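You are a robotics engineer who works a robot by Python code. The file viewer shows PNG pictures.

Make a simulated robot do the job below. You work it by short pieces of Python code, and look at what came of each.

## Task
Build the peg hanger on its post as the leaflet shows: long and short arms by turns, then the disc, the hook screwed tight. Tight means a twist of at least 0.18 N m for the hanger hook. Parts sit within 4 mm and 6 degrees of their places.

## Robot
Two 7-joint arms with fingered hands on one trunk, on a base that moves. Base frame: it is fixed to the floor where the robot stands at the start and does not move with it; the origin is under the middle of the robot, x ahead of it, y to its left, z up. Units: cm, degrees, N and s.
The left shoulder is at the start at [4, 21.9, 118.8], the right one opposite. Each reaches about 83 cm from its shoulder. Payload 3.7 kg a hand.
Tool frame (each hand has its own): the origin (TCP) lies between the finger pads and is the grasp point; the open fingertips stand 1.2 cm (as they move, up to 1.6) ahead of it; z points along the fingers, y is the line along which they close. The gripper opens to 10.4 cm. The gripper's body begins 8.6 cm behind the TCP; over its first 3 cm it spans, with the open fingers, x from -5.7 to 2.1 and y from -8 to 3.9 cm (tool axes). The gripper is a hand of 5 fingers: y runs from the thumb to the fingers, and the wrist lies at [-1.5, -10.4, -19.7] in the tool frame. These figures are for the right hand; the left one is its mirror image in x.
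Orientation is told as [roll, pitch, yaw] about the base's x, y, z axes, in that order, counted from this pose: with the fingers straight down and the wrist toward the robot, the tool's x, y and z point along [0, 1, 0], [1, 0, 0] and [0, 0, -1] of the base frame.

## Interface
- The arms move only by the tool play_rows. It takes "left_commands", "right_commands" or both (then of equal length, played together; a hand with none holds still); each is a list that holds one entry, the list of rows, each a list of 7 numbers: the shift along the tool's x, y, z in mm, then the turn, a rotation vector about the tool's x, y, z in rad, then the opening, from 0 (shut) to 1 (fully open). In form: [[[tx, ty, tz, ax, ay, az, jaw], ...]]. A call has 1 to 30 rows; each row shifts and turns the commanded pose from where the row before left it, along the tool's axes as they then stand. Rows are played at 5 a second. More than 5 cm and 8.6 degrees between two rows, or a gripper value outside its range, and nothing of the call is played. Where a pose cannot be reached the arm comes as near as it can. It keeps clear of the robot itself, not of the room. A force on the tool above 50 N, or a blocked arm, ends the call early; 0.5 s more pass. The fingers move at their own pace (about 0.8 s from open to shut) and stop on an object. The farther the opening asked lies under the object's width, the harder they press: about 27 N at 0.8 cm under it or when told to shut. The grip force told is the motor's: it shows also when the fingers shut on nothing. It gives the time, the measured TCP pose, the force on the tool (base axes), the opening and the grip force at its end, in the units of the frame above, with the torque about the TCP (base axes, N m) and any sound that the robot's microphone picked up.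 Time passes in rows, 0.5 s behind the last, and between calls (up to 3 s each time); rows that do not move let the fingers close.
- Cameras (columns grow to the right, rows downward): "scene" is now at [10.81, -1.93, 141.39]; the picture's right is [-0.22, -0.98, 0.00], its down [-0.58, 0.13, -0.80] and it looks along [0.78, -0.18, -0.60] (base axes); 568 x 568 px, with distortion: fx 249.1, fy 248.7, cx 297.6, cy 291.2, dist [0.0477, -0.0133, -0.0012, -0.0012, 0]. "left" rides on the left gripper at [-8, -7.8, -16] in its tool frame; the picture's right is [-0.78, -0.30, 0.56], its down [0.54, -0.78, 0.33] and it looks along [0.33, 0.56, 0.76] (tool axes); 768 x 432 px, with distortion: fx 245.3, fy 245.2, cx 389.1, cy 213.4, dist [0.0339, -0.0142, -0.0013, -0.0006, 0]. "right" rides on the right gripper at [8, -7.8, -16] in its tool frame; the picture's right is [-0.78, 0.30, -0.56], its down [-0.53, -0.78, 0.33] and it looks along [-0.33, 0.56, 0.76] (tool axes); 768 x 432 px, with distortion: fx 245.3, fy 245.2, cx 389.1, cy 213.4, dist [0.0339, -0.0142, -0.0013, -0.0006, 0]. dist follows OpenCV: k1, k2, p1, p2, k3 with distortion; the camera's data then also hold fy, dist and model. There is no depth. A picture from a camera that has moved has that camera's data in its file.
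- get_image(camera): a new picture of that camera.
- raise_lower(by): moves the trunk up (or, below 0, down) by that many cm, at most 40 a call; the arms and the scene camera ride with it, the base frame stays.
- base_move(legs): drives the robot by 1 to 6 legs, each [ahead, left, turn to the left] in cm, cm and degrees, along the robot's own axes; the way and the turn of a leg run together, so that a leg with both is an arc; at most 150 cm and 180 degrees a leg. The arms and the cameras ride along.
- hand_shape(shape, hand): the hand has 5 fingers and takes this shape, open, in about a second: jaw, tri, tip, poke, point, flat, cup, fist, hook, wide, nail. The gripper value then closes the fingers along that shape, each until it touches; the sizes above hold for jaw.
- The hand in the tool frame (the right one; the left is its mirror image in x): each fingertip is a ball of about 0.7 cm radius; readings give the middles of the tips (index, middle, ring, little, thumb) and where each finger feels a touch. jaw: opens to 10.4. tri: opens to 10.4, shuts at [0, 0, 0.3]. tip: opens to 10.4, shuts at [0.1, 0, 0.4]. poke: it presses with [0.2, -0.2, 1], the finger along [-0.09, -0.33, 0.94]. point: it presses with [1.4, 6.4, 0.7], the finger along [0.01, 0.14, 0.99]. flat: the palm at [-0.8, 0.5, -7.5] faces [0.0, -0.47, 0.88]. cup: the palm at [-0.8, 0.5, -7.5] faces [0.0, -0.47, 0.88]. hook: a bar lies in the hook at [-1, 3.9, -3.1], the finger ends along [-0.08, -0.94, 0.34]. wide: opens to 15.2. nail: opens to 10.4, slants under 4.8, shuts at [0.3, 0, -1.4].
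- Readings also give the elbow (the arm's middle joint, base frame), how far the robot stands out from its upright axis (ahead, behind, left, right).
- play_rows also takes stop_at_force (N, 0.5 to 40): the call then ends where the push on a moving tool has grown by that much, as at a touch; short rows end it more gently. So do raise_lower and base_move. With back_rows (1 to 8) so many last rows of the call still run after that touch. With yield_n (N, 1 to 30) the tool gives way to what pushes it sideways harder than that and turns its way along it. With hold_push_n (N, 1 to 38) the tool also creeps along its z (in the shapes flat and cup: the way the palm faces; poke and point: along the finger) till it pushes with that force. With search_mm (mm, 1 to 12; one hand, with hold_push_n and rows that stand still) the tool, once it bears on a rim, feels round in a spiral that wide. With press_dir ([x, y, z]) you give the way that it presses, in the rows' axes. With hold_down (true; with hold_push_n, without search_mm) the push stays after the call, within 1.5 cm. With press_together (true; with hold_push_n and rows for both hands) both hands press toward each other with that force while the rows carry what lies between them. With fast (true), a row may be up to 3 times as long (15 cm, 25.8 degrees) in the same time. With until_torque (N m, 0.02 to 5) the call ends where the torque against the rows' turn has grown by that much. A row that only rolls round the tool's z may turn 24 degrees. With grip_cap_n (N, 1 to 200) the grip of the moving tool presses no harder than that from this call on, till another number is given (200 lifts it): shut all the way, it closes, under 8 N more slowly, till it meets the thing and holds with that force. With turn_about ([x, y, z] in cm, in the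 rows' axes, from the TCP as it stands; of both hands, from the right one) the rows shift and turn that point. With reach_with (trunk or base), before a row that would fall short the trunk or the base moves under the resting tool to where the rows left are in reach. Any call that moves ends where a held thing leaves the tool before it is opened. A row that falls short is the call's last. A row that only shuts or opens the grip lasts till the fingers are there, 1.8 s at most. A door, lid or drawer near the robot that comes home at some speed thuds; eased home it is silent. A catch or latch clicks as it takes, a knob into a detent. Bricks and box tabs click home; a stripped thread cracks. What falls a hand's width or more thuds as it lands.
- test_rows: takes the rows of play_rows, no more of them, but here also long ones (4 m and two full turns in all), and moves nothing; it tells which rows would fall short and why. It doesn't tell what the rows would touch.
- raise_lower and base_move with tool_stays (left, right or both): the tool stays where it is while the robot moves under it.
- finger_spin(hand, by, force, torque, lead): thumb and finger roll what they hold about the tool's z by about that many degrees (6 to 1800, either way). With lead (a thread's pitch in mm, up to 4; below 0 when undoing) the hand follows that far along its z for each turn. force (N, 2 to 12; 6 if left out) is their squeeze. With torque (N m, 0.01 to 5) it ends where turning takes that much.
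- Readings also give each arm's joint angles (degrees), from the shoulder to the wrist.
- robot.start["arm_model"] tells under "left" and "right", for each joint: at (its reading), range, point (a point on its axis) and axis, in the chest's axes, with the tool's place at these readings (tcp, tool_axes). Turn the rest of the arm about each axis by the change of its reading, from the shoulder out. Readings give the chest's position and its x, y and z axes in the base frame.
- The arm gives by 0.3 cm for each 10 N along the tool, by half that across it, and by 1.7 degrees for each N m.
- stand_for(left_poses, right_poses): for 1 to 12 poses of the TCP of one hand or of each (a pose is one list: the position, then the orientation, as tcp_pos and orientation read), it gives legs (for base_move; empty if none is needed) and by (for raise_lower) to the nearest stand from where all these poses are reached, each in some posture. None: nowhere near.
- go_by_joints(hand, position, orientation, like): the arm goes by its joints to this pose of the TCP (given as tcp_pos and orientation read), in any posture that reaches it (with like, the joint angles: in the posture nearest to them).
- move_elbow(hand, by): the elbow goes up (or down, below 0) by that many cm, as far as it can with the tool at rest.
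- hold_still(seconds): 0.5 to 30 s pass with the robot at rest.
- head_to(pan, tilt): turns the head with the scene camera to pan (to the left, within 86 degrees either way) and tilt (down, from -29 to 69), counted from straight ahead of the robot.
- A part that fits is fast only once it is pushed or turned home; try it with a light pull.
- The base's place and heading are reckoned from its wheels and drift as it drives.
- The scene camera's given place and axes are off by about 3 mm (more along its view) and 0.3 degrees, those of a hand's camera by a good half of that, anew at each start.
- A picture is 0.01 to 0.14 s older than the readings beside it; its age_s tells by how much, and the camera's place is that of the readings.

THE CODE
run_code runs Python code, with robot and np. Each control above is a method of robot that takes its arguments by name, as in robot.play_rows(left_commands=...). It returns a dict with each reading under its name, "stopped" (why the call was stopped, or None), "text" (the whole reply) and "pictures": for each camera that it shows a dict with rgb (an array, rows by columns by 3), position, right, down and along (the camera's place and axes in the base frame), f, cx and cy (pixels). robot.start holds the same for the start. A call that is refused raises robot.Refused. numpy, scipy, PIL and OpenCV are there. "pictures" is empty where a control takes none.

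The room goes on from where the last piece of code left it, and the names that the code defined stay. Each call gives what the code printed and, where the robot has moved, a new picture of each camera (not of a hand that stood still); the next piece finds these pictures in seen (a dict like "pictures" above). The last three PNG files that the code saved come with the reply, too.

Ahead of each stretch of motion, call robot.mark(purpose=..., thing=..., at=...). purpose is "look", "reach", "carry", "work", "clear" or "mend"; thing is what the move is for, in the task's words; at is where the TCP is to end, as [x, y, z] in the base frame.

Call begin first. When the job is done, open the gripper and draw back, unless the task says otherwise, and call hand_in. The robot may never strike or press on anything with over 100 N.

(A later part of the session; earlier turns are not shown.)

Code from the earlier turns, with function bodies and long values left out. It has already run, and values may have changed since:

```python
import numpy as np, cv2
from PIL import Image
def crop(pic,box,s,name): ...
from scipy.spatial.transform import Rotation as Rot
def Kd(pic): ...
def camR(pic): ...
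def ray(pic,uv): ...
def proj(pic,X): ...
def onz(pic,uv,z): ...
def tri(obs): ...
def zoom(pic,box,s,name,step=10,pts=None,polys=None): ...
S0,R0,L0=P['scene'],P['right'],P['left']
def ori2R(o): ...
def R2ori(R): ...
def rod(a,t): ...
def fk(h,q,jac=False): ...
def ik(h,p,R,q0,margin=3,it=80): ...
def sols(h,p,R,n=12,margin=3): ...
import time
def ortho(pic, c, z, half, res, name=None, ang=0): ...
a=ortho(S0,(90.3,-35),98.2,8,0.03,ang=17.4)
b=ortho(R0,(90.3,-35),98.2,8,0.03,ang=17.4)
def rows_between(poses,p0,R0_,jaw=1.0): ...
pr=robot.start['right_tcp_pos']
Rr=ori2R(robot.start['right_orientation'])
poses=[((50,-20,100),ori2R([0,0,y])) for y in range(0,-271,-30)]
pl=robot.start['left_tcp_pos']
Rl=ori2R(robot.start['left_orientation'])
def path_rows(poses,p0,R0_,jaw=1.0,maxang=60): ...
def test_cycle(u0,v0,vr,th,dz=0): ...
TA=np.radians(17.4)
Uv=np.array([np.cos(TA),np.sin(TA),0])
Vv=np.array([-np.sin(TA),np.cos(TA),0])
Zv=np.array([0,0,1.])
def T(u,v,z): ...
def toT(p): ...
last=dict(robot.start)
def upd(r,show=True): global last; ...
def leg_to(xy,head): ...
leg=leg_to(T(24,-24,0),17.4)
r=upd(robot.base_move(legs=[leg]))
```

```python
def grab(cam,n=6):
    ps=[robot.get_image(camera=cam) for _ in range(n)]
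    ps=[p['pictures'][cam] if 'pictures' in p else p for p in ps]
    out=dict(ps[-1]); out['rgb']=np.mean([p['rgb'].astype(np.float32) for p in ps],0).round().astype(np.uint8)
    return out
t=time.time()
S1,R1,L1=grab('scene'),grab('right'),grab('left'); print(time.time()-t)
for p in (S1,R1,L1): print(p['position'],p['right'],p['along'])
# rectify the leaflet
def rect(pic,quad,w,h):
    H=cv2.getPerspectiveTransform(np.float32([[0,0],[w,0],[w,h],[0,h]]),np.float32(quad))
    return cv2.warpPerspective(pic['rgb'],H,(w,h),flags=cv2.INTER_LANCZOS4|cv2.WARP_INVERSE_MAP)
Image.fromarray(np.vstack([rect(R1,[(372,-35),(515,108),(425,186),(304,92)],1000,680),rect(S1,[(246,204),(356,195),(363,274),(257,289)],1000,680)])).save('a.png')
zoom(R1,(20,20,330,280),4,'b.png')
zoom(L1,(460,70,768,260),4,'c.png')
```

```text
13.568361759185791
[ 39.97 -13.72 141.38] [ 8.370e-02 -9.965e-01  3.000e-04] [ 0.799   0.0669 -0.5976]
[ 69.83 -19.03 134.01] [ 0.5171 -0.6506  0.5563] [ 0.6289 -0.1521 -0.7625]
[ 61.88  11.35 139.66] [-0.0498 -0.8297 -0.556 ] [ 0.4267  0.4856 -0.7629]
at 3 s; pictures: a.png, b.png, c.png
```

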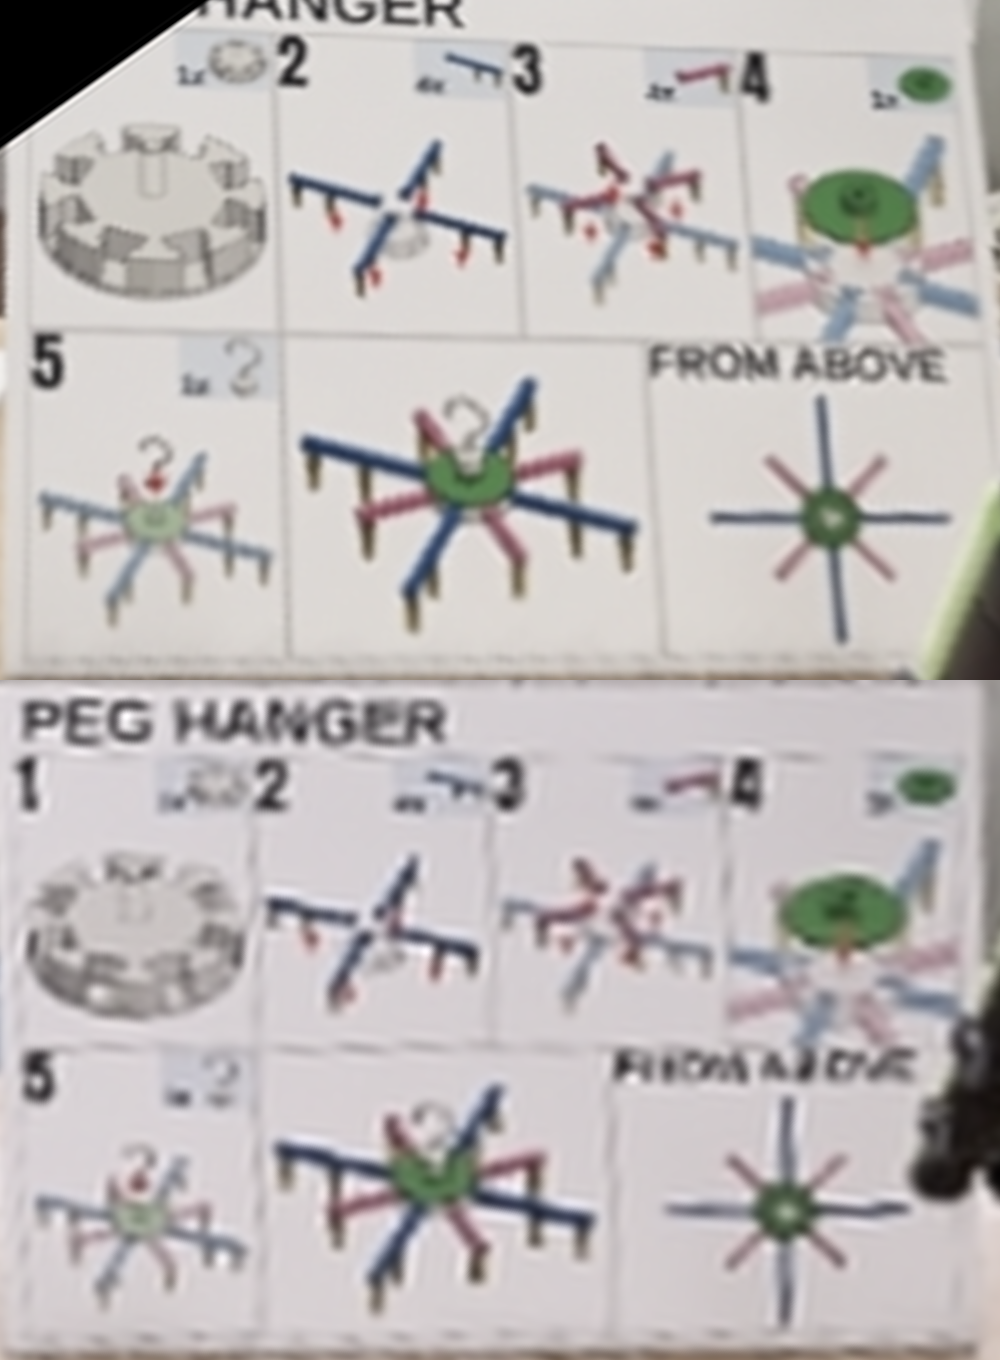

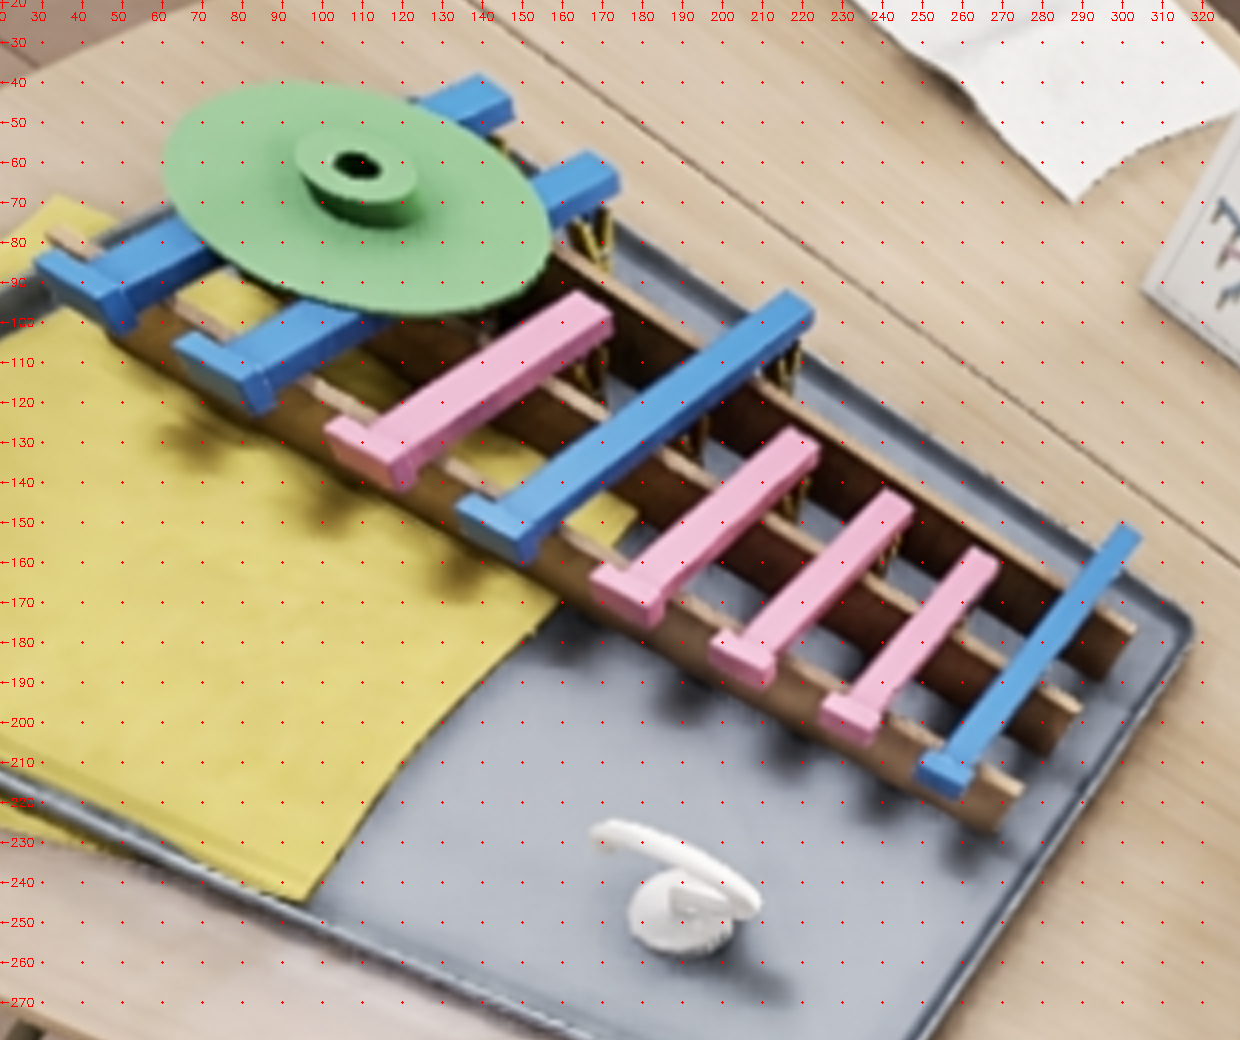

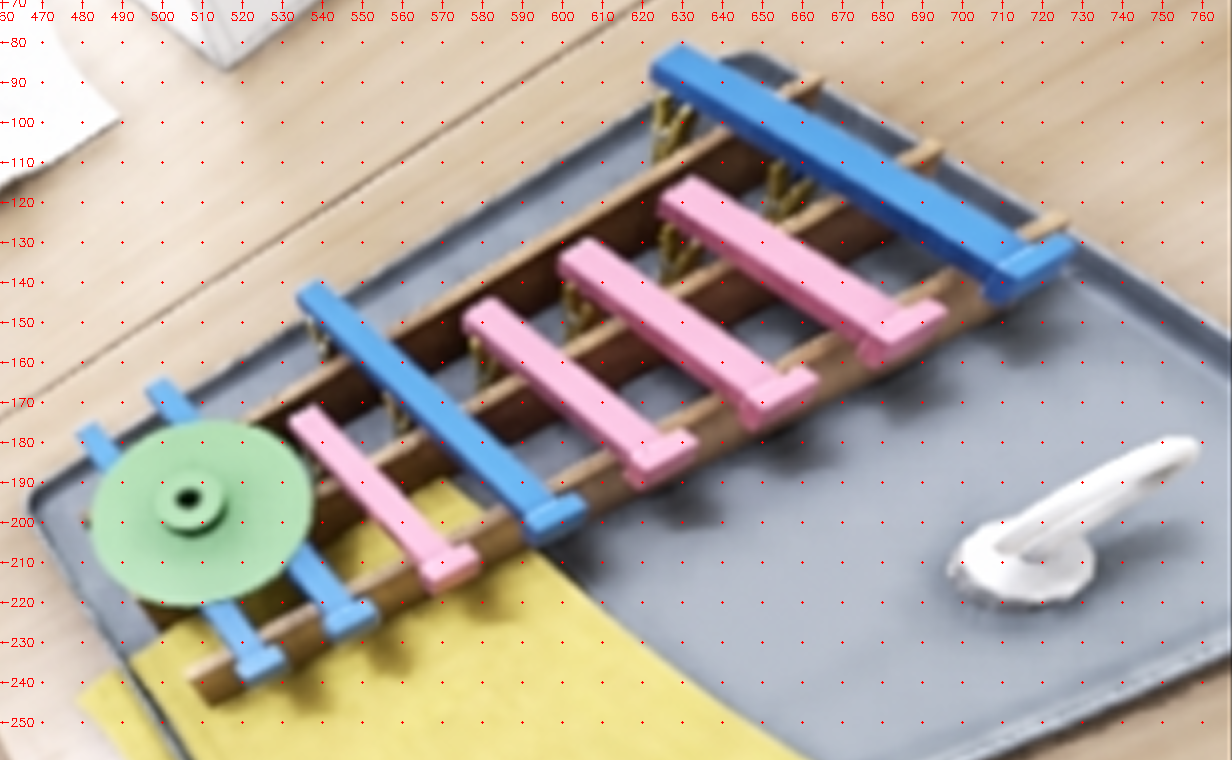

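```python
from scipy.optimize import least_squares
from scipy.ndimage import map_coordinates, gaussian_filter1d
S1['cam']='scene';R1['cam']='right';L1['cam']='left';S0['cam']='scene';R0['cam']='right';L0['cam']='left'
for p in (S0,R0,L0): p['stand']=0
for p in (S1,R1,L1): p['stand']=1
def orthoR(M):
    U,_,Vt=np.linalg.svd(M); return U@Vt
def Rz(d): d=np.radians(d); return np.array([[np.cos(d),-np.sin(d),0],[np.sin(d),np.cos(d),0],[0,0,1.]])
# parameters live in dict X (name -> float), priors in PR (name -> (mean, sigma))
X={};PR={}
def par(n,v,s=None):
    X[n]=float(v)
    if s: PR[n]=(float(v),s)
for c,sp,sa in (('scene',0.3,0.3),('left',0.17,0.17),('right',0.17,0.17)):
    for k in 'xyz': par(f'{c}.t{k}',0,sp*(1.6 if k=='z' else 1)); par(f'{c}.r{k}',0,sa)
def cpose(pic,X):
    c=pic['cam']
    if '_R' not in pic: pic['_R']=orthoR(camR(pic))
    R=pic['_R']; p=np.array(pic['position'],float)+R@np.array([X[f'{c}.t{k}'] for k in 'xyz'])
    R=R@Rot.from_rotvec(np.radians([X[f'{c}.r{k}'] for k in 'xyz'])).as_matrix()
    if 'id' in pic and f"{pic['id']}.tx" in X:
        i=pic['id']; p=p+np.array([X[f'{i}.t{k}'] for k in 'xyz']); R=Rot.from_rotvec(np.radians([X[f'{i}.r{k}'] for k in 'xyz'])).as_matrix()@R
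    s=pic['stand']
    if f'st{s}.x' in X:
        Q=Rz(X[f'st{s}.h']); c0=np.array([80,-10,0.]); p=Q@(p-c0)+c0+np.array([X[f'st{s}.x'],X[f'st{s}.y'],X[f'st{s}.z']]); R=Q@R
    return p,R
def cproj(pic,Pw,X,pose=None):
    p,R=pose or cpose(pic,X); Xc=(np.atleast_2d(Pw)-p)@R
    x=Xc[:,0]/Xc[:,2]; y=Xc[:,1]/Xc[:,2]; r2=x*x+y*y; k1,k2,p1,p2,k3=pic['dist']
    g=1+k1*r2+k2*r2*r2+k3*r2**3
    return np.stack([pic['f']*(x*g+2*p1*x*y+p2*(r2+2*x*x))+pic['cx'],pic['fy']*(y*g+p1*(r2+2*y*y)+2*p2*x*y)+pic['cy']],-1)
def cal(pic,X_=None):
    p,R=cpose(pic,X_ or X); o=dict(pic); o.update(position=p,right=R[:,0],down=R[:,1],along=R[:,2]); return o
for nm,a,b in [('hole',(108.5,60.7),(506.5,194)),('a1 hd L',(29,83.5),(518.5,234.5)),('a3 far L',(163.5,92.5),(531.5,173.5)),('a3 far R',(172.5,99),(537.5,170.5)),('a3 hd nearL',(100.7,127),(564.5,211)),('a3 hd nearR',(117.5,136.3),(578.5,205.5)),('a8 farL',(299.5,150.5),(621.5,85)),('a8 farR',(304.7,153.7),(630,80.5)),('a8 hd nearL',(248.3,212),(712,140.5)),('a8 hd nearR',(259,216),(729,130)),('rail1 end',(274.5,217),(725.5,124)),('rail2 end',(289.5,196),(694.5,105.5)),('rail3 end',(303,176.5),(664.5,89))]:
    Xp,res=tri([(R1,a),(L1,b)]); print(nm,toT(Xp).round(2),res)
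Image.fromarray(np.vstack([ortho(p,T(80,-22,0),94.5,18,0.03,ang=17.4)[250:950] for p in (R1,L1)])).save('a.png')
```

```text
hole [ 83.39 -11.01  95.45] [array([-0.5,  0.4]), array([-0.2, -0.4])]
a1 hd L [75.9  -8.71 94.78] [array([ 1.9, -1.4]), array([0.8, 1.3])]
a3 far L [ 84.98 -16.4   93.85] [array([ 0.2, -0.2]), array([0.1, 0.2])]
a3 far R [ 85.07 -17.5   93.5 ] [array([ 0.1, -0.1]), array([0.1, 0.1])]
a3 hd nearL [ 75.91 -16.19  94.39] [array([ 2. , -1.5]), array([1.1, 1.6])]
a3 hd nearR [ 75.75 -18.1   94.55] [array([ 1.1, -0.9]), array([0.6, 0.9])]
a8 farL [ 90.67 -35.14  93.35] [array([-0.1,  0.1]), array([-0. , -0.1])]
a8 farR [ 90.45 -36.18  93.61] [array([-0.4,  0.4]), array([-0.2, -0.6])]
a8 hd nearL [ 75.44 -34.94  93.9 ] [array([ 0.1, -0.1]), array([0.1, 0.1])]
a8 hd nearR [ 75.36 -36.5   94.75] [array([-0.1,  0.1]), array([-0. , -0.1])]
rail1 end [ 77.06 -38.28  92.67] [array([-0.8,  0.8]), array([-0.7, -1.1])]
rail2 end [ 81.63 -38.26  92.72] [array([-0.9,  1. ]), array([-0.8, -1.4])]
rail3 end [ 86.46 -38.2   92.68] [array([-0.9,  1. ]), array([-0.6, -1.4])]
at 3 s; pictures: a.png
```

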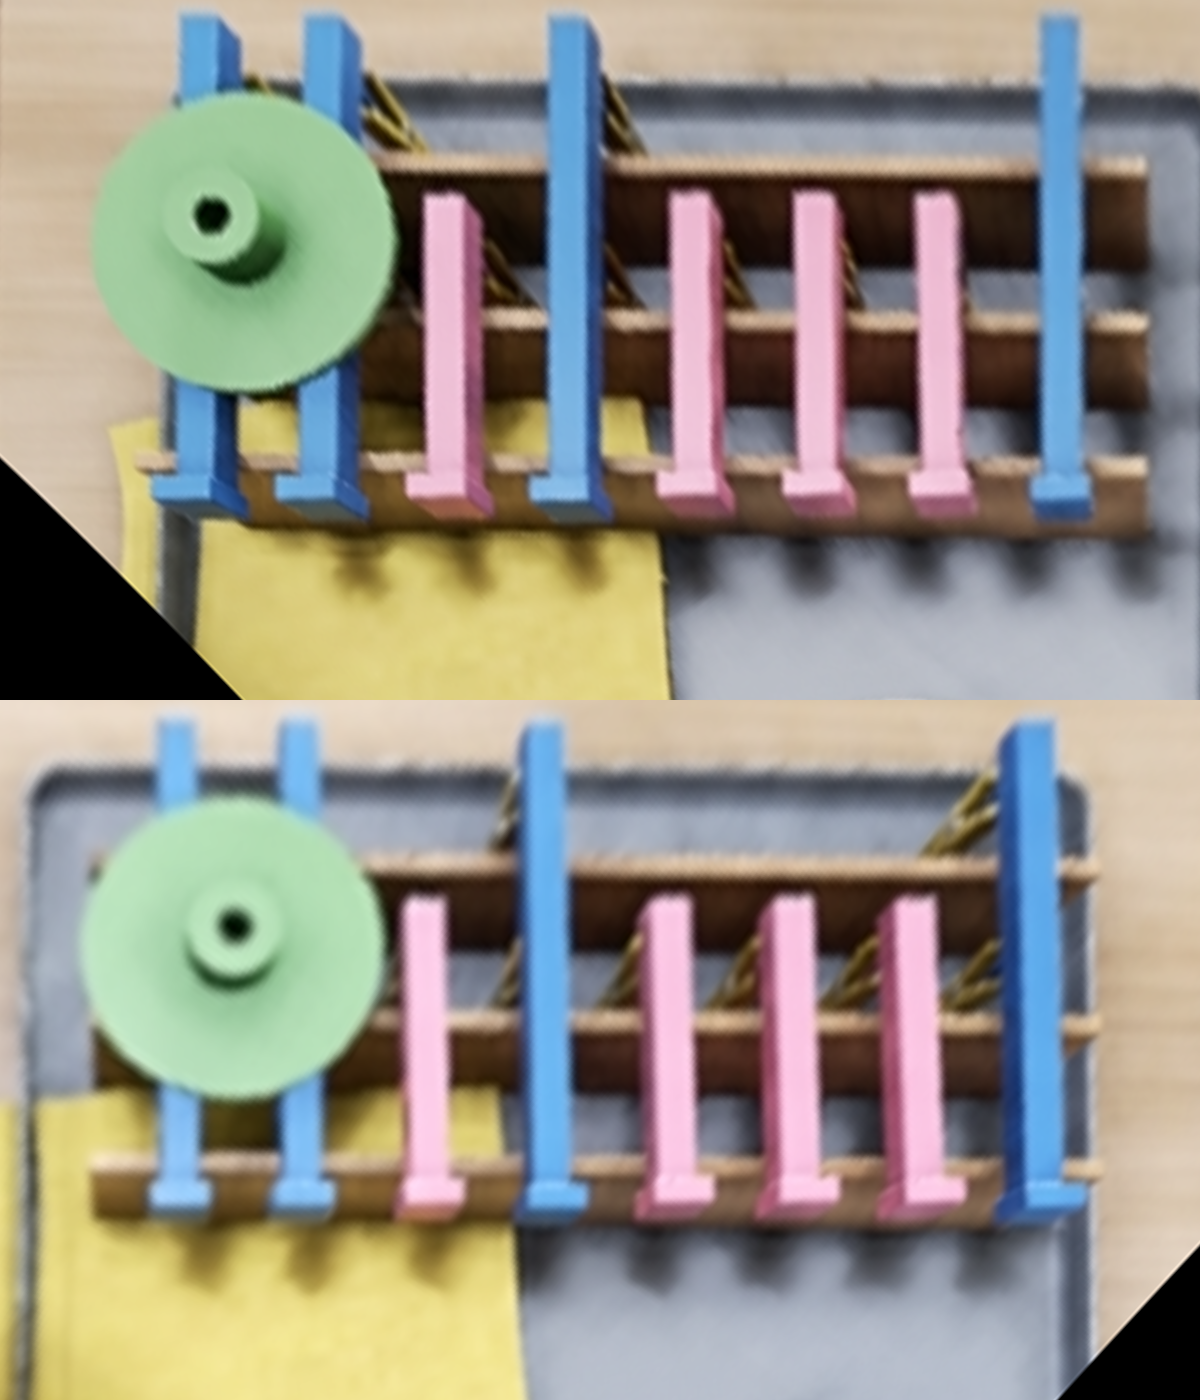

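```python
# ---- edge-based model fit ----
# a part = vertical prism: (polygon Nx2 ccw, z0, z1, flags); an object = (pose fn, parts fn, id)
def box(x0,x1,w,z0,z1): return dict(poly=np.array([[x0,-w/2],[x1,-w/2],[x1,w/2],[x0,w/2]]),z0=z0,z1=z1,n=None)
def cyl(r,z0,z1,n=48,**k):
    a=np.arange(n)*2*np.pi/n; return dict(poly=np.stack([np.cos(a),np.sin(a)],-1)*r/np.cos(np.pi/n)**0.67,z0=z0,z1=z1,round=True,**k)
def verts(parts):
    return np.vstack([np.vstack([np.c_[p['poly'],np.full(len(p['poly']),p['z0'])],np.c_[p['poly'],np.full(len(p['poly']),p['z1'])]]) for p in parts])
def opose(n,X):
    R=Rz(X[n+'.a']+17.4)@Rot.from_euler('yx',[X.get(n+'.p',0),X.get(n+'.r',0)],degrees=True).as_matrix()
    return T(X[n+'.u'],X[n+'.v'],X[n+'.z']),R
def arm_parts(long):
    # origin: top of the bar, at the middle of the head; x toward the tip
    return lambda X:[box(-X['hT']/2,X['hT']/2,X['hW'],-X['hD'],X['hU']),box(X['hT']/2,X['LL' if long else 'LS'],X['bW'],-X['bH'],0)]
def disc_parts(X): return [cyl(X['dR'],0,X['dT']),cyl(X['dB'],X['dT'],X['dH']),cyl(X['dh'],X['dH']-0.01,X['dH']+0.001,n=16,toponly=True)]
OBJ={}
def addobj(n,parts,u,v,z,a=0,pose=None,s=1.0):
    OBJ[n]=dict(parts=parts,pose=pose or (lambda X,pic,n=n:opose(n,X)))
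    if pose is None:
        par(n+'.u',u,s);par(n+'.v',v,s);par(n+'.z',z,s);par(n+'.a',a,5)
def inside_poly(poly,q):
    x,y=q[...,0:1],q[...,1:2]; a=poly; b=np.roll(poly,-1,0)
    c=((a[:,1]>y)!=(b[:,1]>y))&(x<(b[:,0]-a[:,0])*(y-a[:,1])/(b[:,1]-a[:,1]+1e-12)+a[:,0])
    return c.sum(-1)%2==1
def occluded(Pw,cam,solids):
    occ=np.zeros(len(Pw),bool)
    for (t,R,parts) in solids:
        Pl=(Pw-t)@R; c=(cam-t)@R; d=c-Pl; d/=np.linalg.norm(d,axis=1)[:,None]
        for p in parts:
            if p.get('toponly'): continue
            a=p['poly']; e=np.roll(a,-1,0)-a
            for z in (p['z0'],p['z1']):
                s=(z-Pl[:,2])/(d[:,2]+1e-12); q=Pl[:,:2]+s[:,None]*d[:,:2]
                occ|=(s>0.06)&inside_poly(a,q)
            den=d[:,0:1]*e[:,1]-d[:,1:2]*e[:,0]+1e-12
            wx=a[:,0]-Pl[:,0:1]; wy=a[:,1]-Pl[:,1:2]
            s=(wx*e[:,1]-wy*e[:,0])/den; tt=(wx*d[:,1:2]-wy*d[:,0:1])/den; z=Pl[:,2:3]+s*d[:,2:3]
            occ|=((s>0.06)&(tt>=0)&(tt<=1)&(z>p['z0'])&(z<p['z1'])).any(1)
    return occ
def samples(pic,n,X,others,spacing=1.5,crease=True):
    t,R=OBJ[n]['pose'](X,pic); parts=OBJ[n]['parts'](X); cp=cpose(pic,X); c=(cp[0]-t)@R
    V=verts(parts); Vw=V@R.T+t; uv=cproj(pic,Vw,X,cp); E=[]; off=0
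    for p in parts:
        a=p['poly']; m=len(a); e=np.roll(a,-1,0)-a; nr=np.stack([e[:,1],-e[:,0]],-1)
        vis=((c[:2]-a)*nr).sum(1)>0; top=c[2]>p['z1']; bot=c[2]<p['z0']
        for i in range(m):
            j=(i+1)%m
            if p.get('noedge'): continue
            if (top or vis[i]) and (crease or not(top and vis[i]) or p.get('toponly')): E.append((off+m+i,off+m+j,top and vis[i]))
            if p.get('toponly'): continue
            if (vis[i] or bot) and not p.get('nobottom'): E.append((off+i,off+j,False))
            if vis[i]!=vis[i-1] or (vis[i] and crease and not p.get('round')): E.append((off+i,off+m+i,vis[i] and vis[i-1]))
        off+=2*m
    I=[];J=[];F=[];C=[]
    for i,j,cr in E:
        L=np.linalg.norm(uv[i]-uv[j]); k=max(1,int(L/spacing))
        for f in (np.arange(k)+0.5)/k:
            if k>=4 and min(f,1-f)*L<1.0: continue
            I.append(i);J.append(j);F.append(f);C.append(cr)
    I,J,F,C=map(np.array,(I,J,F,C)); Pw=Vw[I]+(Vw[J]-Vw[I])*F[:,None]
    solids=[(*OBJ[o]['pose'](X,pic),OBJ[o]['parts'](X)) for o in others]
    ok=~occluded(Pw,cp[0],solids)
    for (t2,R2,pp) in solids:   # drop points that lie inside another part
        Pl=(Pw-t2)@R2
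        for p in pp:
            if p.get('round') or len(p['poly'])!=4: continue
            lo=p['poly'].min(0);hi=p['poly'].max(0)
            ok&=~((Pl[:,0]>lo[0]+.02)&(Pl[:,0]<hi[0]-.02)&(Pl[:,1]>lo[1]+.02)&(Pl[:,1]<hi[1]-.02)&(Pl[:,2]>p['z0']+.02)&(Pl[:,2]<p['z1']-.02))
    q=cproj(pic,Pw,X,cp); q2=cproj(pic,Pw+(Vw[J]-Vw[I])*0.01,X,cp); tg=q2-q; tg/=np.linalg.norm(tg,axis=1)[:,None]+1e-12
    H,W=pic['rgb'].shape[:2]; ok&=(q[:,0]>3)&(q[:,0]<W-4)&(q[:,1]>3)&(q[:,1]<H-4)&(((Pw-cp[0])@cp[1])[:,2]>3)
    if 'mask' in pic:
        qi=np.clip(q.round().astype(int),0,[W-1,H-1]); ok&=~pic['mask'][qi[:,1],qi[:,0]]
    return dict(pic=pic,n=n,I=I[ok],J=J[ok],F=F[ok],C=C[ok],q=q[ok],tg=tg[ok])
def measure(s,w,thr=8):
    pic=s['pic']
    if '_f' not in pic:
        from scipy.ndimage import spline_filter
        pic['_f']=[spline_filter(pic['rgb'][...,k].astype(float),3) for k in range(3)]
    q,tg=s['q'],s['tg']; nr=np.stack([tg[:,1],-tg[:,0]],-1); d=np.arange(-w-0.75,w+0.76,0.125)
    prof=0
    for o in (-0.7,0,0.7):
        pts=q[:,None]+nr[:,None]*d[None,:,None]+tg[:,None]*o
        prof=prof+np.stack([map_coordinates(f,[pts[...,1],pts[...,0]],order=3,prefilter=False,mode='nearest') for f in pic['_f']],-1)/3
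    g=np.linalg.norm(prof[:,8:]-prof[:,:-8],axis=-1); dd=d[4:-4]
    pk=np.zeros_like(g,bool); pk[:,1:-1]=(g[:,1:-1]>=g[:,:-2])&(g[:,1:-1]>g[:,2:])
    sc=np.where(pk,np.sqrt(g)*np.exp(-0.5*(dd/(0.7*w))**2),0); k=sc.argmax(1); r=np.arange(len(k)); k=np.clip(k,1,g.shape[1]-2)
    a,b,c=g[r,k-1],g[r,k],g[r,k+1]; sub=np.clip(0.5*(a-c)/(a-2*b+c-1e-9),-1,1)
    ok=(sc.max(1)>0)&(b>thr)
    o={kk:(v[ok] if isinstance(v,np.ndarray) else v) for kk,v in s.items()}
    o['nr']=nr[ok]; o['m']=(q+nr*(dd[k]+sub*0.125)[:,None])[ok]; o['w']=np.clip(b[ok]/30,0.3,1)
    return o
def eres(s,X):
    t,R=OBJ[s['n']]['pose'](X,s['pic']); Vw=verts(OBJ[s['n']]['parts'](X))@R.T+t
    Pw=Vw[s['I']]+(Vw[s['J']]-Vw[s['I']])*s['F'][:,None]
    return ((cproj(s['pic'],Pw,X)-s['m'])*s['nr']).sum(1)
class Track(dict):
    def __init__(s,d): super().__init__(d); s.used=set()
    def __getitem__(s,k): s.used.add(k); return super().__getitem__(k)
    def get(s,k,d=None): s.used.add(k); return super().get(k,d)
COV={}
def fit(views,free,ws=(3,2,1.5,1.2,1.2),sig=0.8,verbose=True,extra=None,crease=True):
    free=[k for k in X if free(k)]; ix={k:i for i,k in enumerate(free)}
    for w in ws:
        S=[]
        for pic,names,*occ in views:
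            for n in names:
                s=samples(pic,n,X,list(names)+(list(occ[0]) if occ else []),crease=crease)
                if len(s['I']): s=measure(s,w)
                if len(s['I']): S.append(s)
        blocks=[]
        for s in S:
            tr=Track(X); eres(s,tr); blocks.append(((lambda X,s=s:eres(s,X)),s['w']/sig,[k for k in tr.used if k in ix],True))
        for f in (extra or []):
            tr=Track(X); r0=np.atleast_1d(f(tr)); blocks.append(((lambda X,f=f:np.atleast_1d(f(X))),np.ones(len(r0)),[k for k in tr.used if k in ix],False))
        for it in range(3):
            H=np.zeros((len(free),len(free))); g=np.zeros(len(free))
            for f,wt,ks,rob in blocks:
                if not ks: continue
                r=f(X); Jb=np.zeros((len(r),len(ks)))
                for j,k in enumerate(ks):
                    v=X[k]; X[k]=v+1e-3; Jb[:,j]=(f(X)-r)/1e-3; X[k]=v
                W=wt**2*(1/(1+(r/(0.3*w))**2) if rob else 1); ii=[ix[k] for k in ks]
                H[np.ix_(ii,ii)]+=Jb.T@(Jb*W[:,None]); g[ii]+=Jb.T@(W*r)
            for k in free:
                m,sg=PR.get(k,(X[k],10)); H[ix[k],ix[k]]+=1/sg**2; g[ix[k]]+=(X[k]-m)/sg**2
            dx=-np.linalg.solve(H,g)
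            for k in free: X[k]+=dx[ix[k]]
    C=np.linalg.inv(H)
    for k in free: COV[k]=np.sqrt(C[ix[k],ix[k]])
    if verbose:
        for pic,*_ in views:
            r=[eres(s,X) for s in S if s['pic'] is pic]
            if r: r=np.concatenate(r); print(pic['cam'],pic.get('id',''),len(r),'mad %.2f'%np.median(np.abs(r)),end=' | ')
        print()
    return S
def show(pre):
    for p in pre if isinstance(pre,(list,tuple)) else [pre]:
        print(' '.join(f"{k}={X[k]:.2f}({COV.get(k,0):.2f})" for k in X if k.startswith(p)))
def overlay(pic,names,name=None,box_=None,s=None,pad=12,occ=(),size=1200):
    Q=np.vstack([samples(pic,n,X,list(names)+list(occ),spacing=0.7)['q'] for n in names])
    if box_ is None: box_=(int(Q[:,0].min()-pad),int(Q[:,1].min()-pad),int(Q[:,0].max()+pad),int(Q[:,1].max()+pad))
    x0,y0,x1,y1=box_; s=s or max(1,int(size/max(x1-x0,y1-y0)))
    M=np.array([[s,0,-(x0-0.5)*s-0.5],[0,s,-(y0-0.5)*s-0.5]],float)
    im=np.ascontiguousarray(cv2.warpAffine(pic['rgb'],M,((x1-x0)*s,(y1-y0)*s),flags=cv2.INTER_CUBIC))
    for u,v in Q: cv2.circle(im,(int(round((u-x0+0.5)*s-0.5)),int(round((v-y0+0.5)*s-0.5))),1,(255,0,0),-1)
    if name: Image.fromarray(im).save(name)
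    return im
for k,v in dict(hT=0.65,hW=1.8,hD=1.1,hU=0.45,bW=1.2,bH=1.1,LL=14.7,LS=9.3,dR=4.5,dT=0.3,dB=1.3,dH=1.6,dh=0.45).items(): par(k,v,0.3)
LONG={1:1,2:1,3:0,4:1,5:0,6:0,7:0,8:1}
for i in range(1,9): addobj(f'a{i}',arm_parts(LONG[i]),75.85,-9.7-3.72*(i-1),93.75,0)
addobj('disc',disc_parts,83.3,-11.0,93.8); par('disc.p',0,0.5);par('disc.r',0,0.5); PR['disc.a']=(0,0.01)
ARMS=[f'a{i}' for i in range(1,9)]
overlay(R1,ARMS+['disc'],'a.png');overlay(L1,ARMS+['disc'],'b.png');overlay(S1,ARMS+['disc'],'c.png');
```

```text
at 3 s; pictures: a.png, b.png, c.png
```

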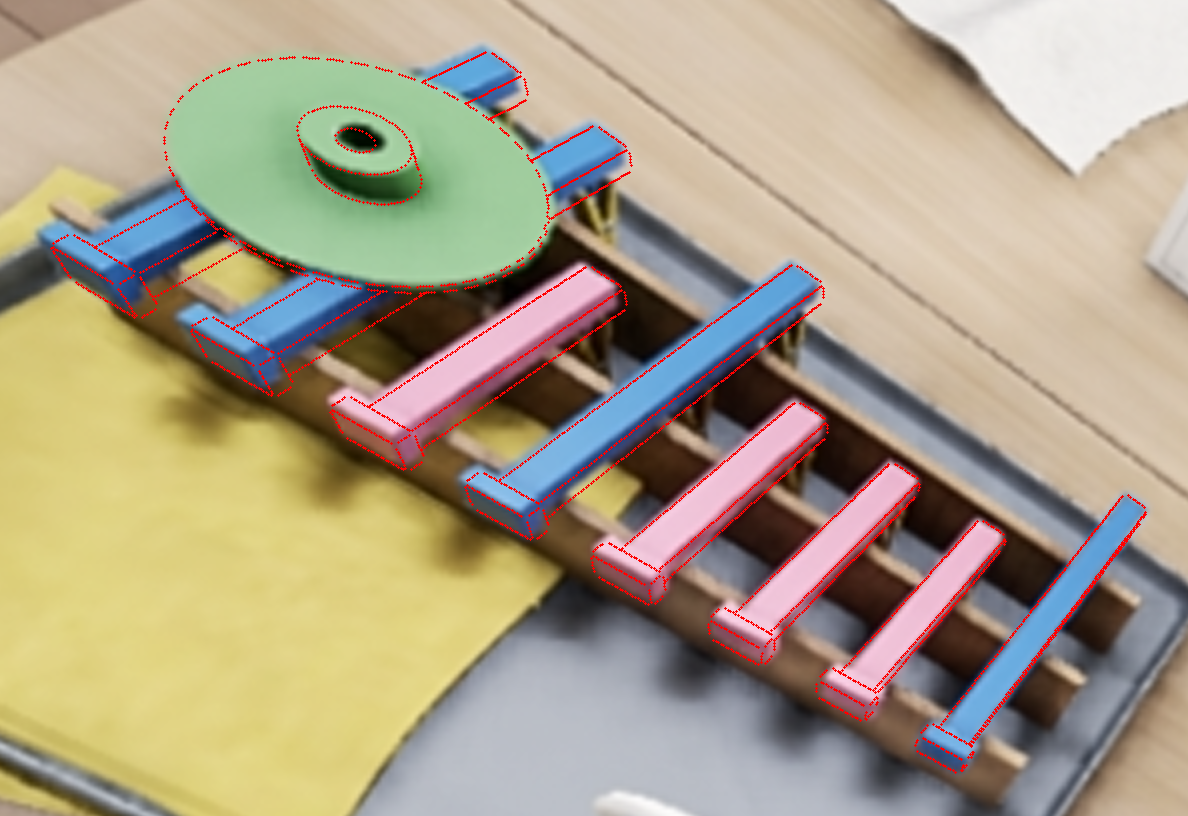

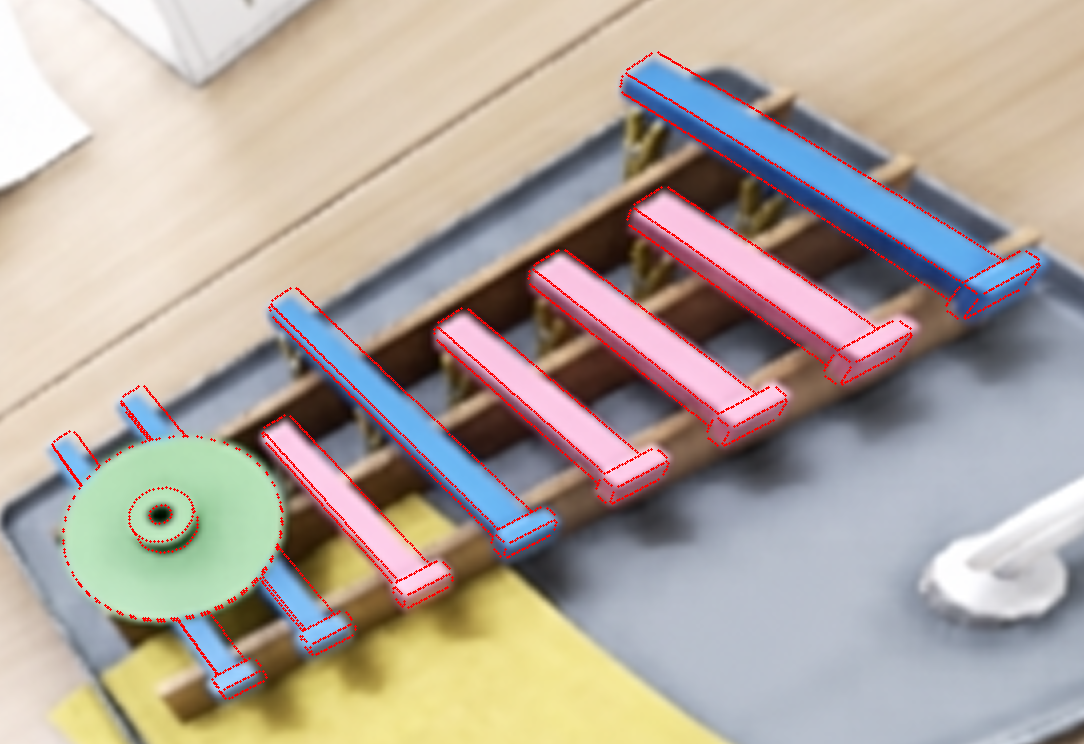

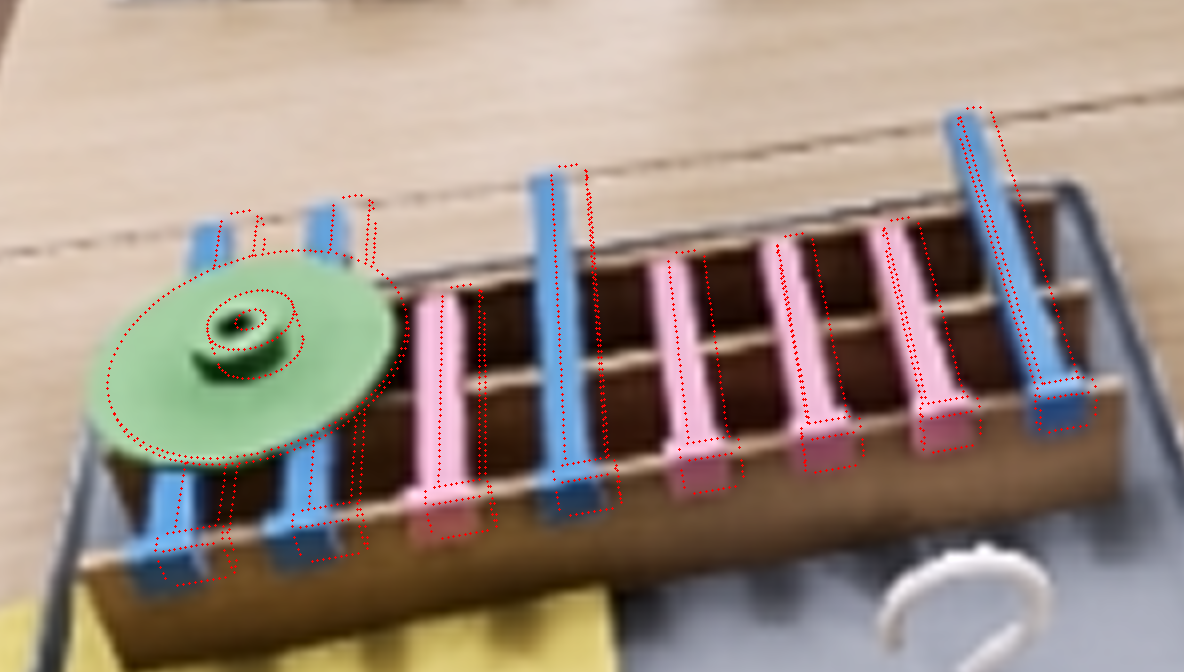

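```python
X['scene.ry']=0.45
for i in range(1,9): X[f'a{i}.v']=-9.5-3.76*(i-1)
samez=lambda X:np.array([(X[f'a{i}.z']-X['a1.z'])/0.01 for i in range(2,9)]+[(X['disc.z']-X['a1.z'])/0.02])
t=time.time()
S=fit([(p,ARMS+['disc']) for p in (R1,L1,S1)],lambda k:True,extra=[samez],ws=(2.5,2,1.5,1.2,1.2))
print(time.time()-t)
show(['scene','left','right','h','b','L','d']+ARMS)
overlay(R1,ARMS+['disc'],'a.png');overlay(L1,ARMS+['disc'],'b.png');overlay(S1,ARMS+['disc'],'c.png');
```

```text
right  1519 mad 0.17 | left  1385 mad 0.19 | scene  665 mad 0.19 | 
6.039590835571289
scene.tx=0.14(0.19) scene.rx=0.16(0.19) scene.ty=-0.03(0.21) scene.ry=0.25(0.16) scene.tz=0.32(0.21) scene.rz=0.18(0.14)
left.tx=-0.11(0.14) left.rx=0.28(0.12) left.ty=0.02(0.13) left.ry=0.00(0.12) left.tz=0.02(0.16) left.rz=-0.13(0.11)
right.tx=-0.03(0.14) right.rx=0.30(0.11) right.ty=0.12(0.13) right.ry=0.07(0.12) right.tz=0.07(0.16) right.rz=-0.01(0.11)
hT=0.73(0.02) hW=1.78(0.02) hD=1.18(0.04) hU=0.62(0.03)
bW=1.19(0.01) bH=1.07(0.02)
LL=14.61(0.08) LS=9.11(0.06)
dR=4.56(0.03) dT=0.18(0.03) dB=1.35(0.02) dH=1.44(0.04) dh=0.51(0.02) disc.u=83.53(0.19) disc.v=-11.01(0.14) disc.z=93.95(0.24) disc.a=0.00(0.01) disc.p=0.30(0.31) disc.r=-0.09(0.31)
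a1.u=75.92(0.16) a1.v=-9.45(0.14) a1.z=93.93(0.24) a1.a=0.02(0.17)
a2.u=75.92(0.16) a2.v=-13.19(0.13) a2.z=93.93(0.24) a2.a=-0.21(0.16)
a3.u=76.00(0.16) a3.v=-17.09(0.13) a3.z=93.93(0.24) a3.a=0.84(0.20)
a4.u=75.88(0.16) a4.v=-20.80(0.12) a4.z=93.93(0.24) a4.a=0.44(0.15)
a5.u=76.05(0.16) a5.v=-24.62(0.12) a5.z=93.93(0.24) a5.a=1.09(0.20)
a6.u=76.06(0.16) a6.v=-28.40(0.13) a6.z=93.93(0.24) a6.a=1.16(0.20)
a7.u=76.06(0.16) a7.v=-32.19(0.13) a7.z=93.93(0.24) a7.a=1.79(0.21)
a8.u=75.93(0.16) a8.v=-35.84(0.14) a8.z=93.93(0.24) a8.a=0.72(0.15)
at 3 s; pictures: a.png, b.png, c.png
```

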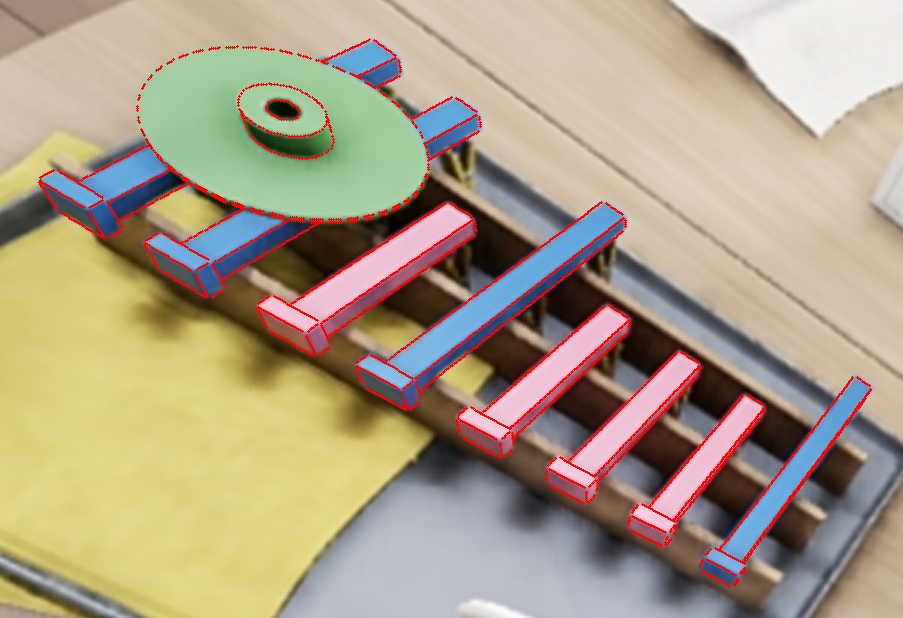

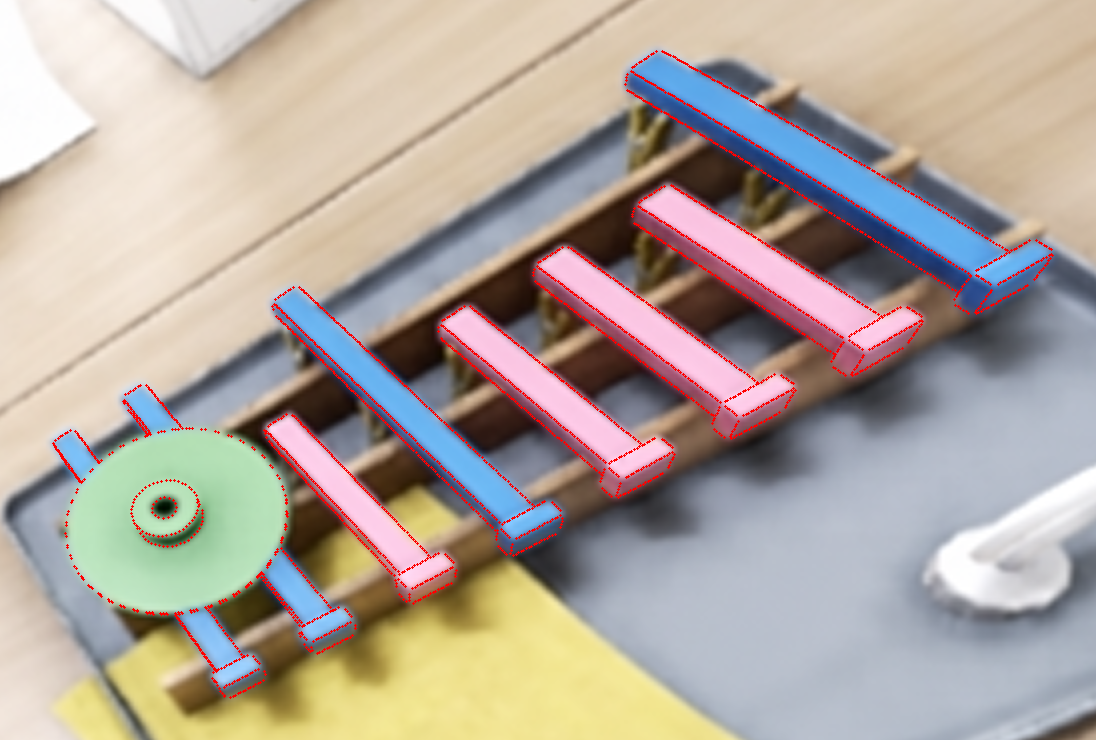

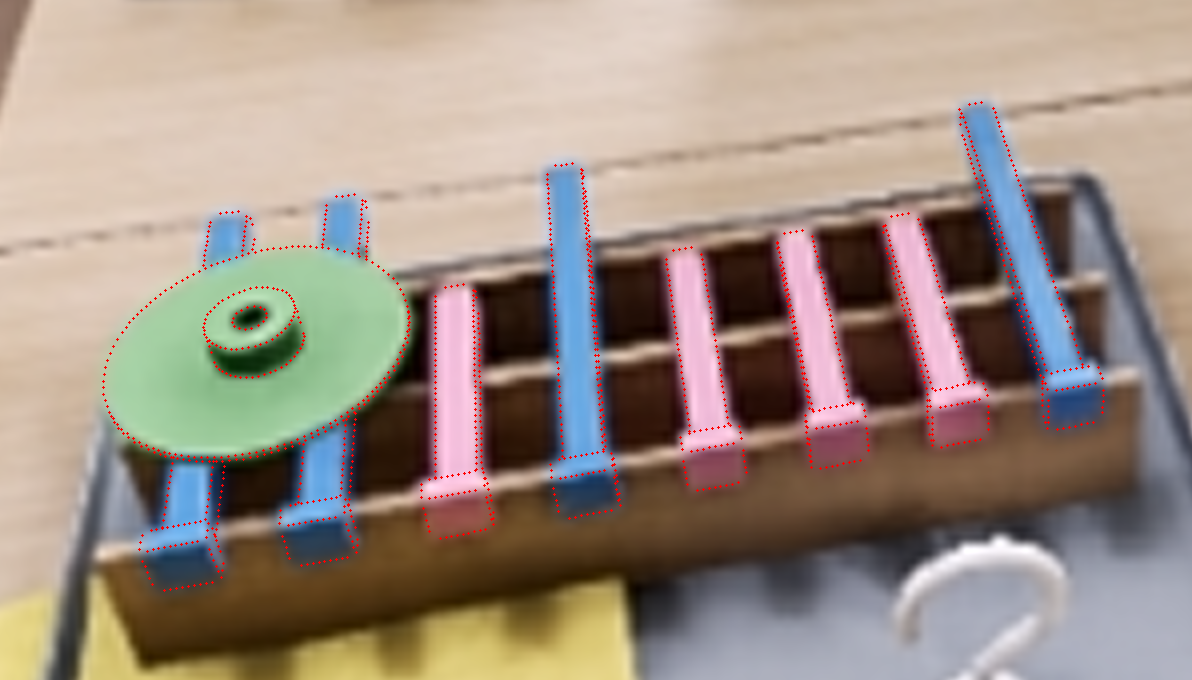

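```python
def pose(h): return np.array(last[h+'_tcp_pos'],float),ori2R(last[h+'_orientation'])
JAW={'left':1.0,'right':1.0}; YAW={'left':17.5,'right':17.5}
def cur(h):
    o=np.array(last[h+'_orientation'],float); o[2]+=360*np.round((YAW[h]-o[2])/360); YAW[h]=o[2]
    return np.r_[last[h+'_tcp_pos'],o,JAW[h]]
def dense(W,rad):
    W=[np.array(w,float) for w in W]; out=[W[0]]
    for i in range(1,len(W)-1):
        a,b,c=W[i-1],W[i],W[i+1]; la=np.linalg.norm((b-a)[:3])+1e-6; lc=np.linalg.norm((c-b)[:3])+1e-6
        r=rad[i-1] if hasattr(rad,'__len__') else rad
        p=b+(a-b)*min(r/la,0.5 if i>1 else 1.0); q=b+(c-b)*min(r/lc,0.5 if i<len(W)-2 else 1.0)
        for s in np.linspace(0,1,25): out.append((1-s)**2*p+2*s*(1-s)*b+s*s*q)
    out.append(W[-1]); return np.array(out)
def timed(D,v=4.0,w=7.5,n=None,ein=2.5,eout=3.0):
    d=np.diff(D,axis=0); c=np.maximum(np.linalg.norm(d[:,:3],axis=1)/v,np.linalg.norm(d[:,3:6],axis=1)/w); s=np.r_[0,np.cumsum(c+1e-9)]
    if n is None:
        for n in range(1,200):
            k=np.arange(n)+0.5; sp=np.minimum(1,np.minimum(k/ein,(n-k)/eout))
            if sp.sum()>=s[-1]: break
    k=np.arange(n)+0.5; sp=np.minimum(1,np.minimum(k/ein,(n-k)/eout)); u=np.cumsum(sp)/sp.sum()*s[-1]
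    return np.stack([np.interp(u,s,D[:,j]) for j in range(7)],-1)
def mkrows(start,Q):
    rows=[];p=start[:3];R=ori2R(start[3:6])
    for q in Q:
        R2=ori2R(q[3:6]); rows.append([float(x) for x in np.r_[R.T@(q[:3]-p)*10,Rot.from_matrix(R.T@R2).as_rotvec(),np.clip(q[6],0,1)]]); p=q[:3];R=R2
    return rows
def plan(h,W,rad=4,start=None,**k):
    st=cur(h) if start is None else np.array(start,float)
    Q=timed(dense([st]+list(W),rad),**k); return mkrows(st,Q),Q
def brief(r,hs=('left','right')):
    print('t',r.get('clock'),'stopped:',r['stopped'])
    for h in hs:
        if h+'_tcp_pos' in r:
            print(h,'T',toT(r[h+'_tcp_pos']).round(2),'ori',r[h+'_orientation'],'F',r[h+'_contact_force'],'M',r[h+'_ft_torque'],'w',r[h+'_grip_width'],'g',r[h+'_grasp_force'],'q',r[h+'_joint angles'])
    known=('_tcp_pos','_orientation','_contact_force','_ft_torque','_grip_width','_grasp_force','_shape','_fingertips','_joint angles','_elbow')
    for l in r['text'].split('\n'):
        k=l.split(':')[0]
        if not(k.endswith(known) or k in('clock','trunk travel left (down, up)','robot x, y, heading','stands out','chest position','chest axes','head pan, tilt')): print('  >',l)
def play(L=None,R=None,QL=None,QR=None,quiet=False,**k):
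    n=len(L if L is not None else R)
    for a in range(0,n,30):
        kw=dict(k)
        if L is not None: kw['left_commands']=[L[a:a+30]]
        if R is not None: kw['right_commands']=[R[a:a+30]]
        r=upd(robot.play_rows(**kw),False)
        if L is not None: JAW['left']=L[a:a+30][-1][6]
        if R is not None: JAW['right']=R[a:a+30][-1][6]
        if r['stopped']: break
    if QL is not None: YAW['left']=QL[-1][5]
    if QR is not None: YAW['right']=QR[-1][5]
    if not quiet: brief(r,[h for h,x in (('left',L),('right',R)) if x is not None])
    return r
def go(h,W,rad=4,kw={},**k):
    rows,Q=plan(h,W,rad,**k)
    return play(L=rows,QL=Q,**kw) if h=='left' else play(R=rows,QR=Q,**kw)
def test(h,W,rad=4,**k):
    rows,Q=plan(h,W,rad,**k)
    if len(rows)>30:
        st=cur(h); idx=np.unique(np.linspace(0,len(Q)-1,30).round().astype(int)); rows=mkrows(st,Q[idx])
    r=robot.test_rows(**{h+'_commands':[rows]}); print(len(Q),'rows:',r['text'].split('\n')[0]); return r
def WP(u,v,z,yaw,jaw,roll=0,pitch=0): return np.r_[T(u,v,z),roll,pitch,yaw+17.4,jaw]
W=[WP(81,-17,106,25,0.5),WP(83.53,-11.0,100,30,0.45)]
test('right',W+[WP(83.53,-11.0,95.3,30,0.45)])
robot.mark(purpose='reach',thing='disc',at=T(83.53,-11.0,95.6).round(1).tolist())
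r=upd(robot.hand_shape(shape='tri',hand='right'),False); print(r['right_fingertips'],r['right_grip_width'])
```

```text
15 rows: every row is in reach
[[0.79, 5.82, 0.31], [-0.93, 5.92, 0.44], [-2.62, -0.74, -5.03], [-3.65, -0.85, -5.62], [0.02, -5.78, 0.22]] 10.21
at 4 s; pictures: scene
```

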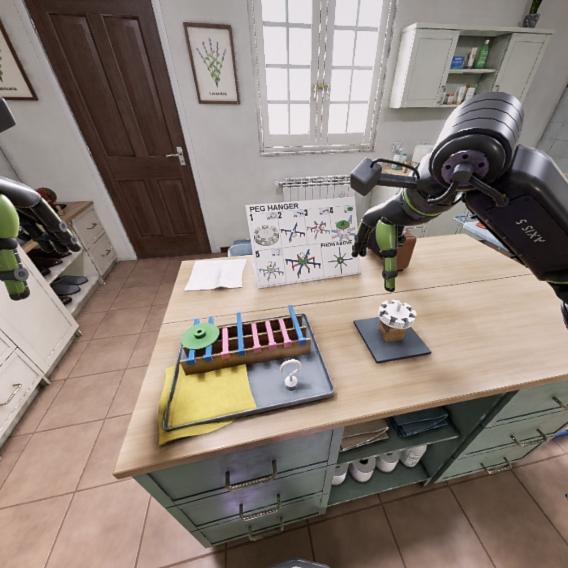

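```python
W=[WP(82.5,-14,105,27,0.42),WP(83.53,-11.0,99,30,0.40)]
r=go('right',W,rad=5); print(r['right_fingertips'])
def snap(cam,id_,n=3):
    p=grab(cam,n); p['cam']=cam; p['stand']=STAND; p['id']=id_
    if cam in('left','right'): p['tool']=pose(cam); p['tips']=np.array(last[cam+'_fingertips'])
    p['tools']={h:pose(h) for h in('left','right')}
    return p
STAND=1
R2=snap('right','R2')
overlay(R2,ARMS+['disc'],'a.png');
```

```text
t 7.7 stopped: None
right T [ 83.28 -10.99  98.94] ori [0.1, 0.1, 47.5] F [0.8, 0.0, 1.4] M [-0.01, 0.0, -0.01] w 4.15 g 0.1 q [83.8, -1.6, -78.2, 60.3, -121.0, 65.5, -146.2]
  > right joints allow a turn about the tool's z of: [60.0, -10.0]
[[0.77, 2.79, 0.43], [-0.86, 2.77, 0.38], [-2.48, -0.71, -5.59], [-3.59, -0.81, -6.1], [0.04, -2.87, 0.33]]
at 8 s; pictures: scene, right, a.png
```

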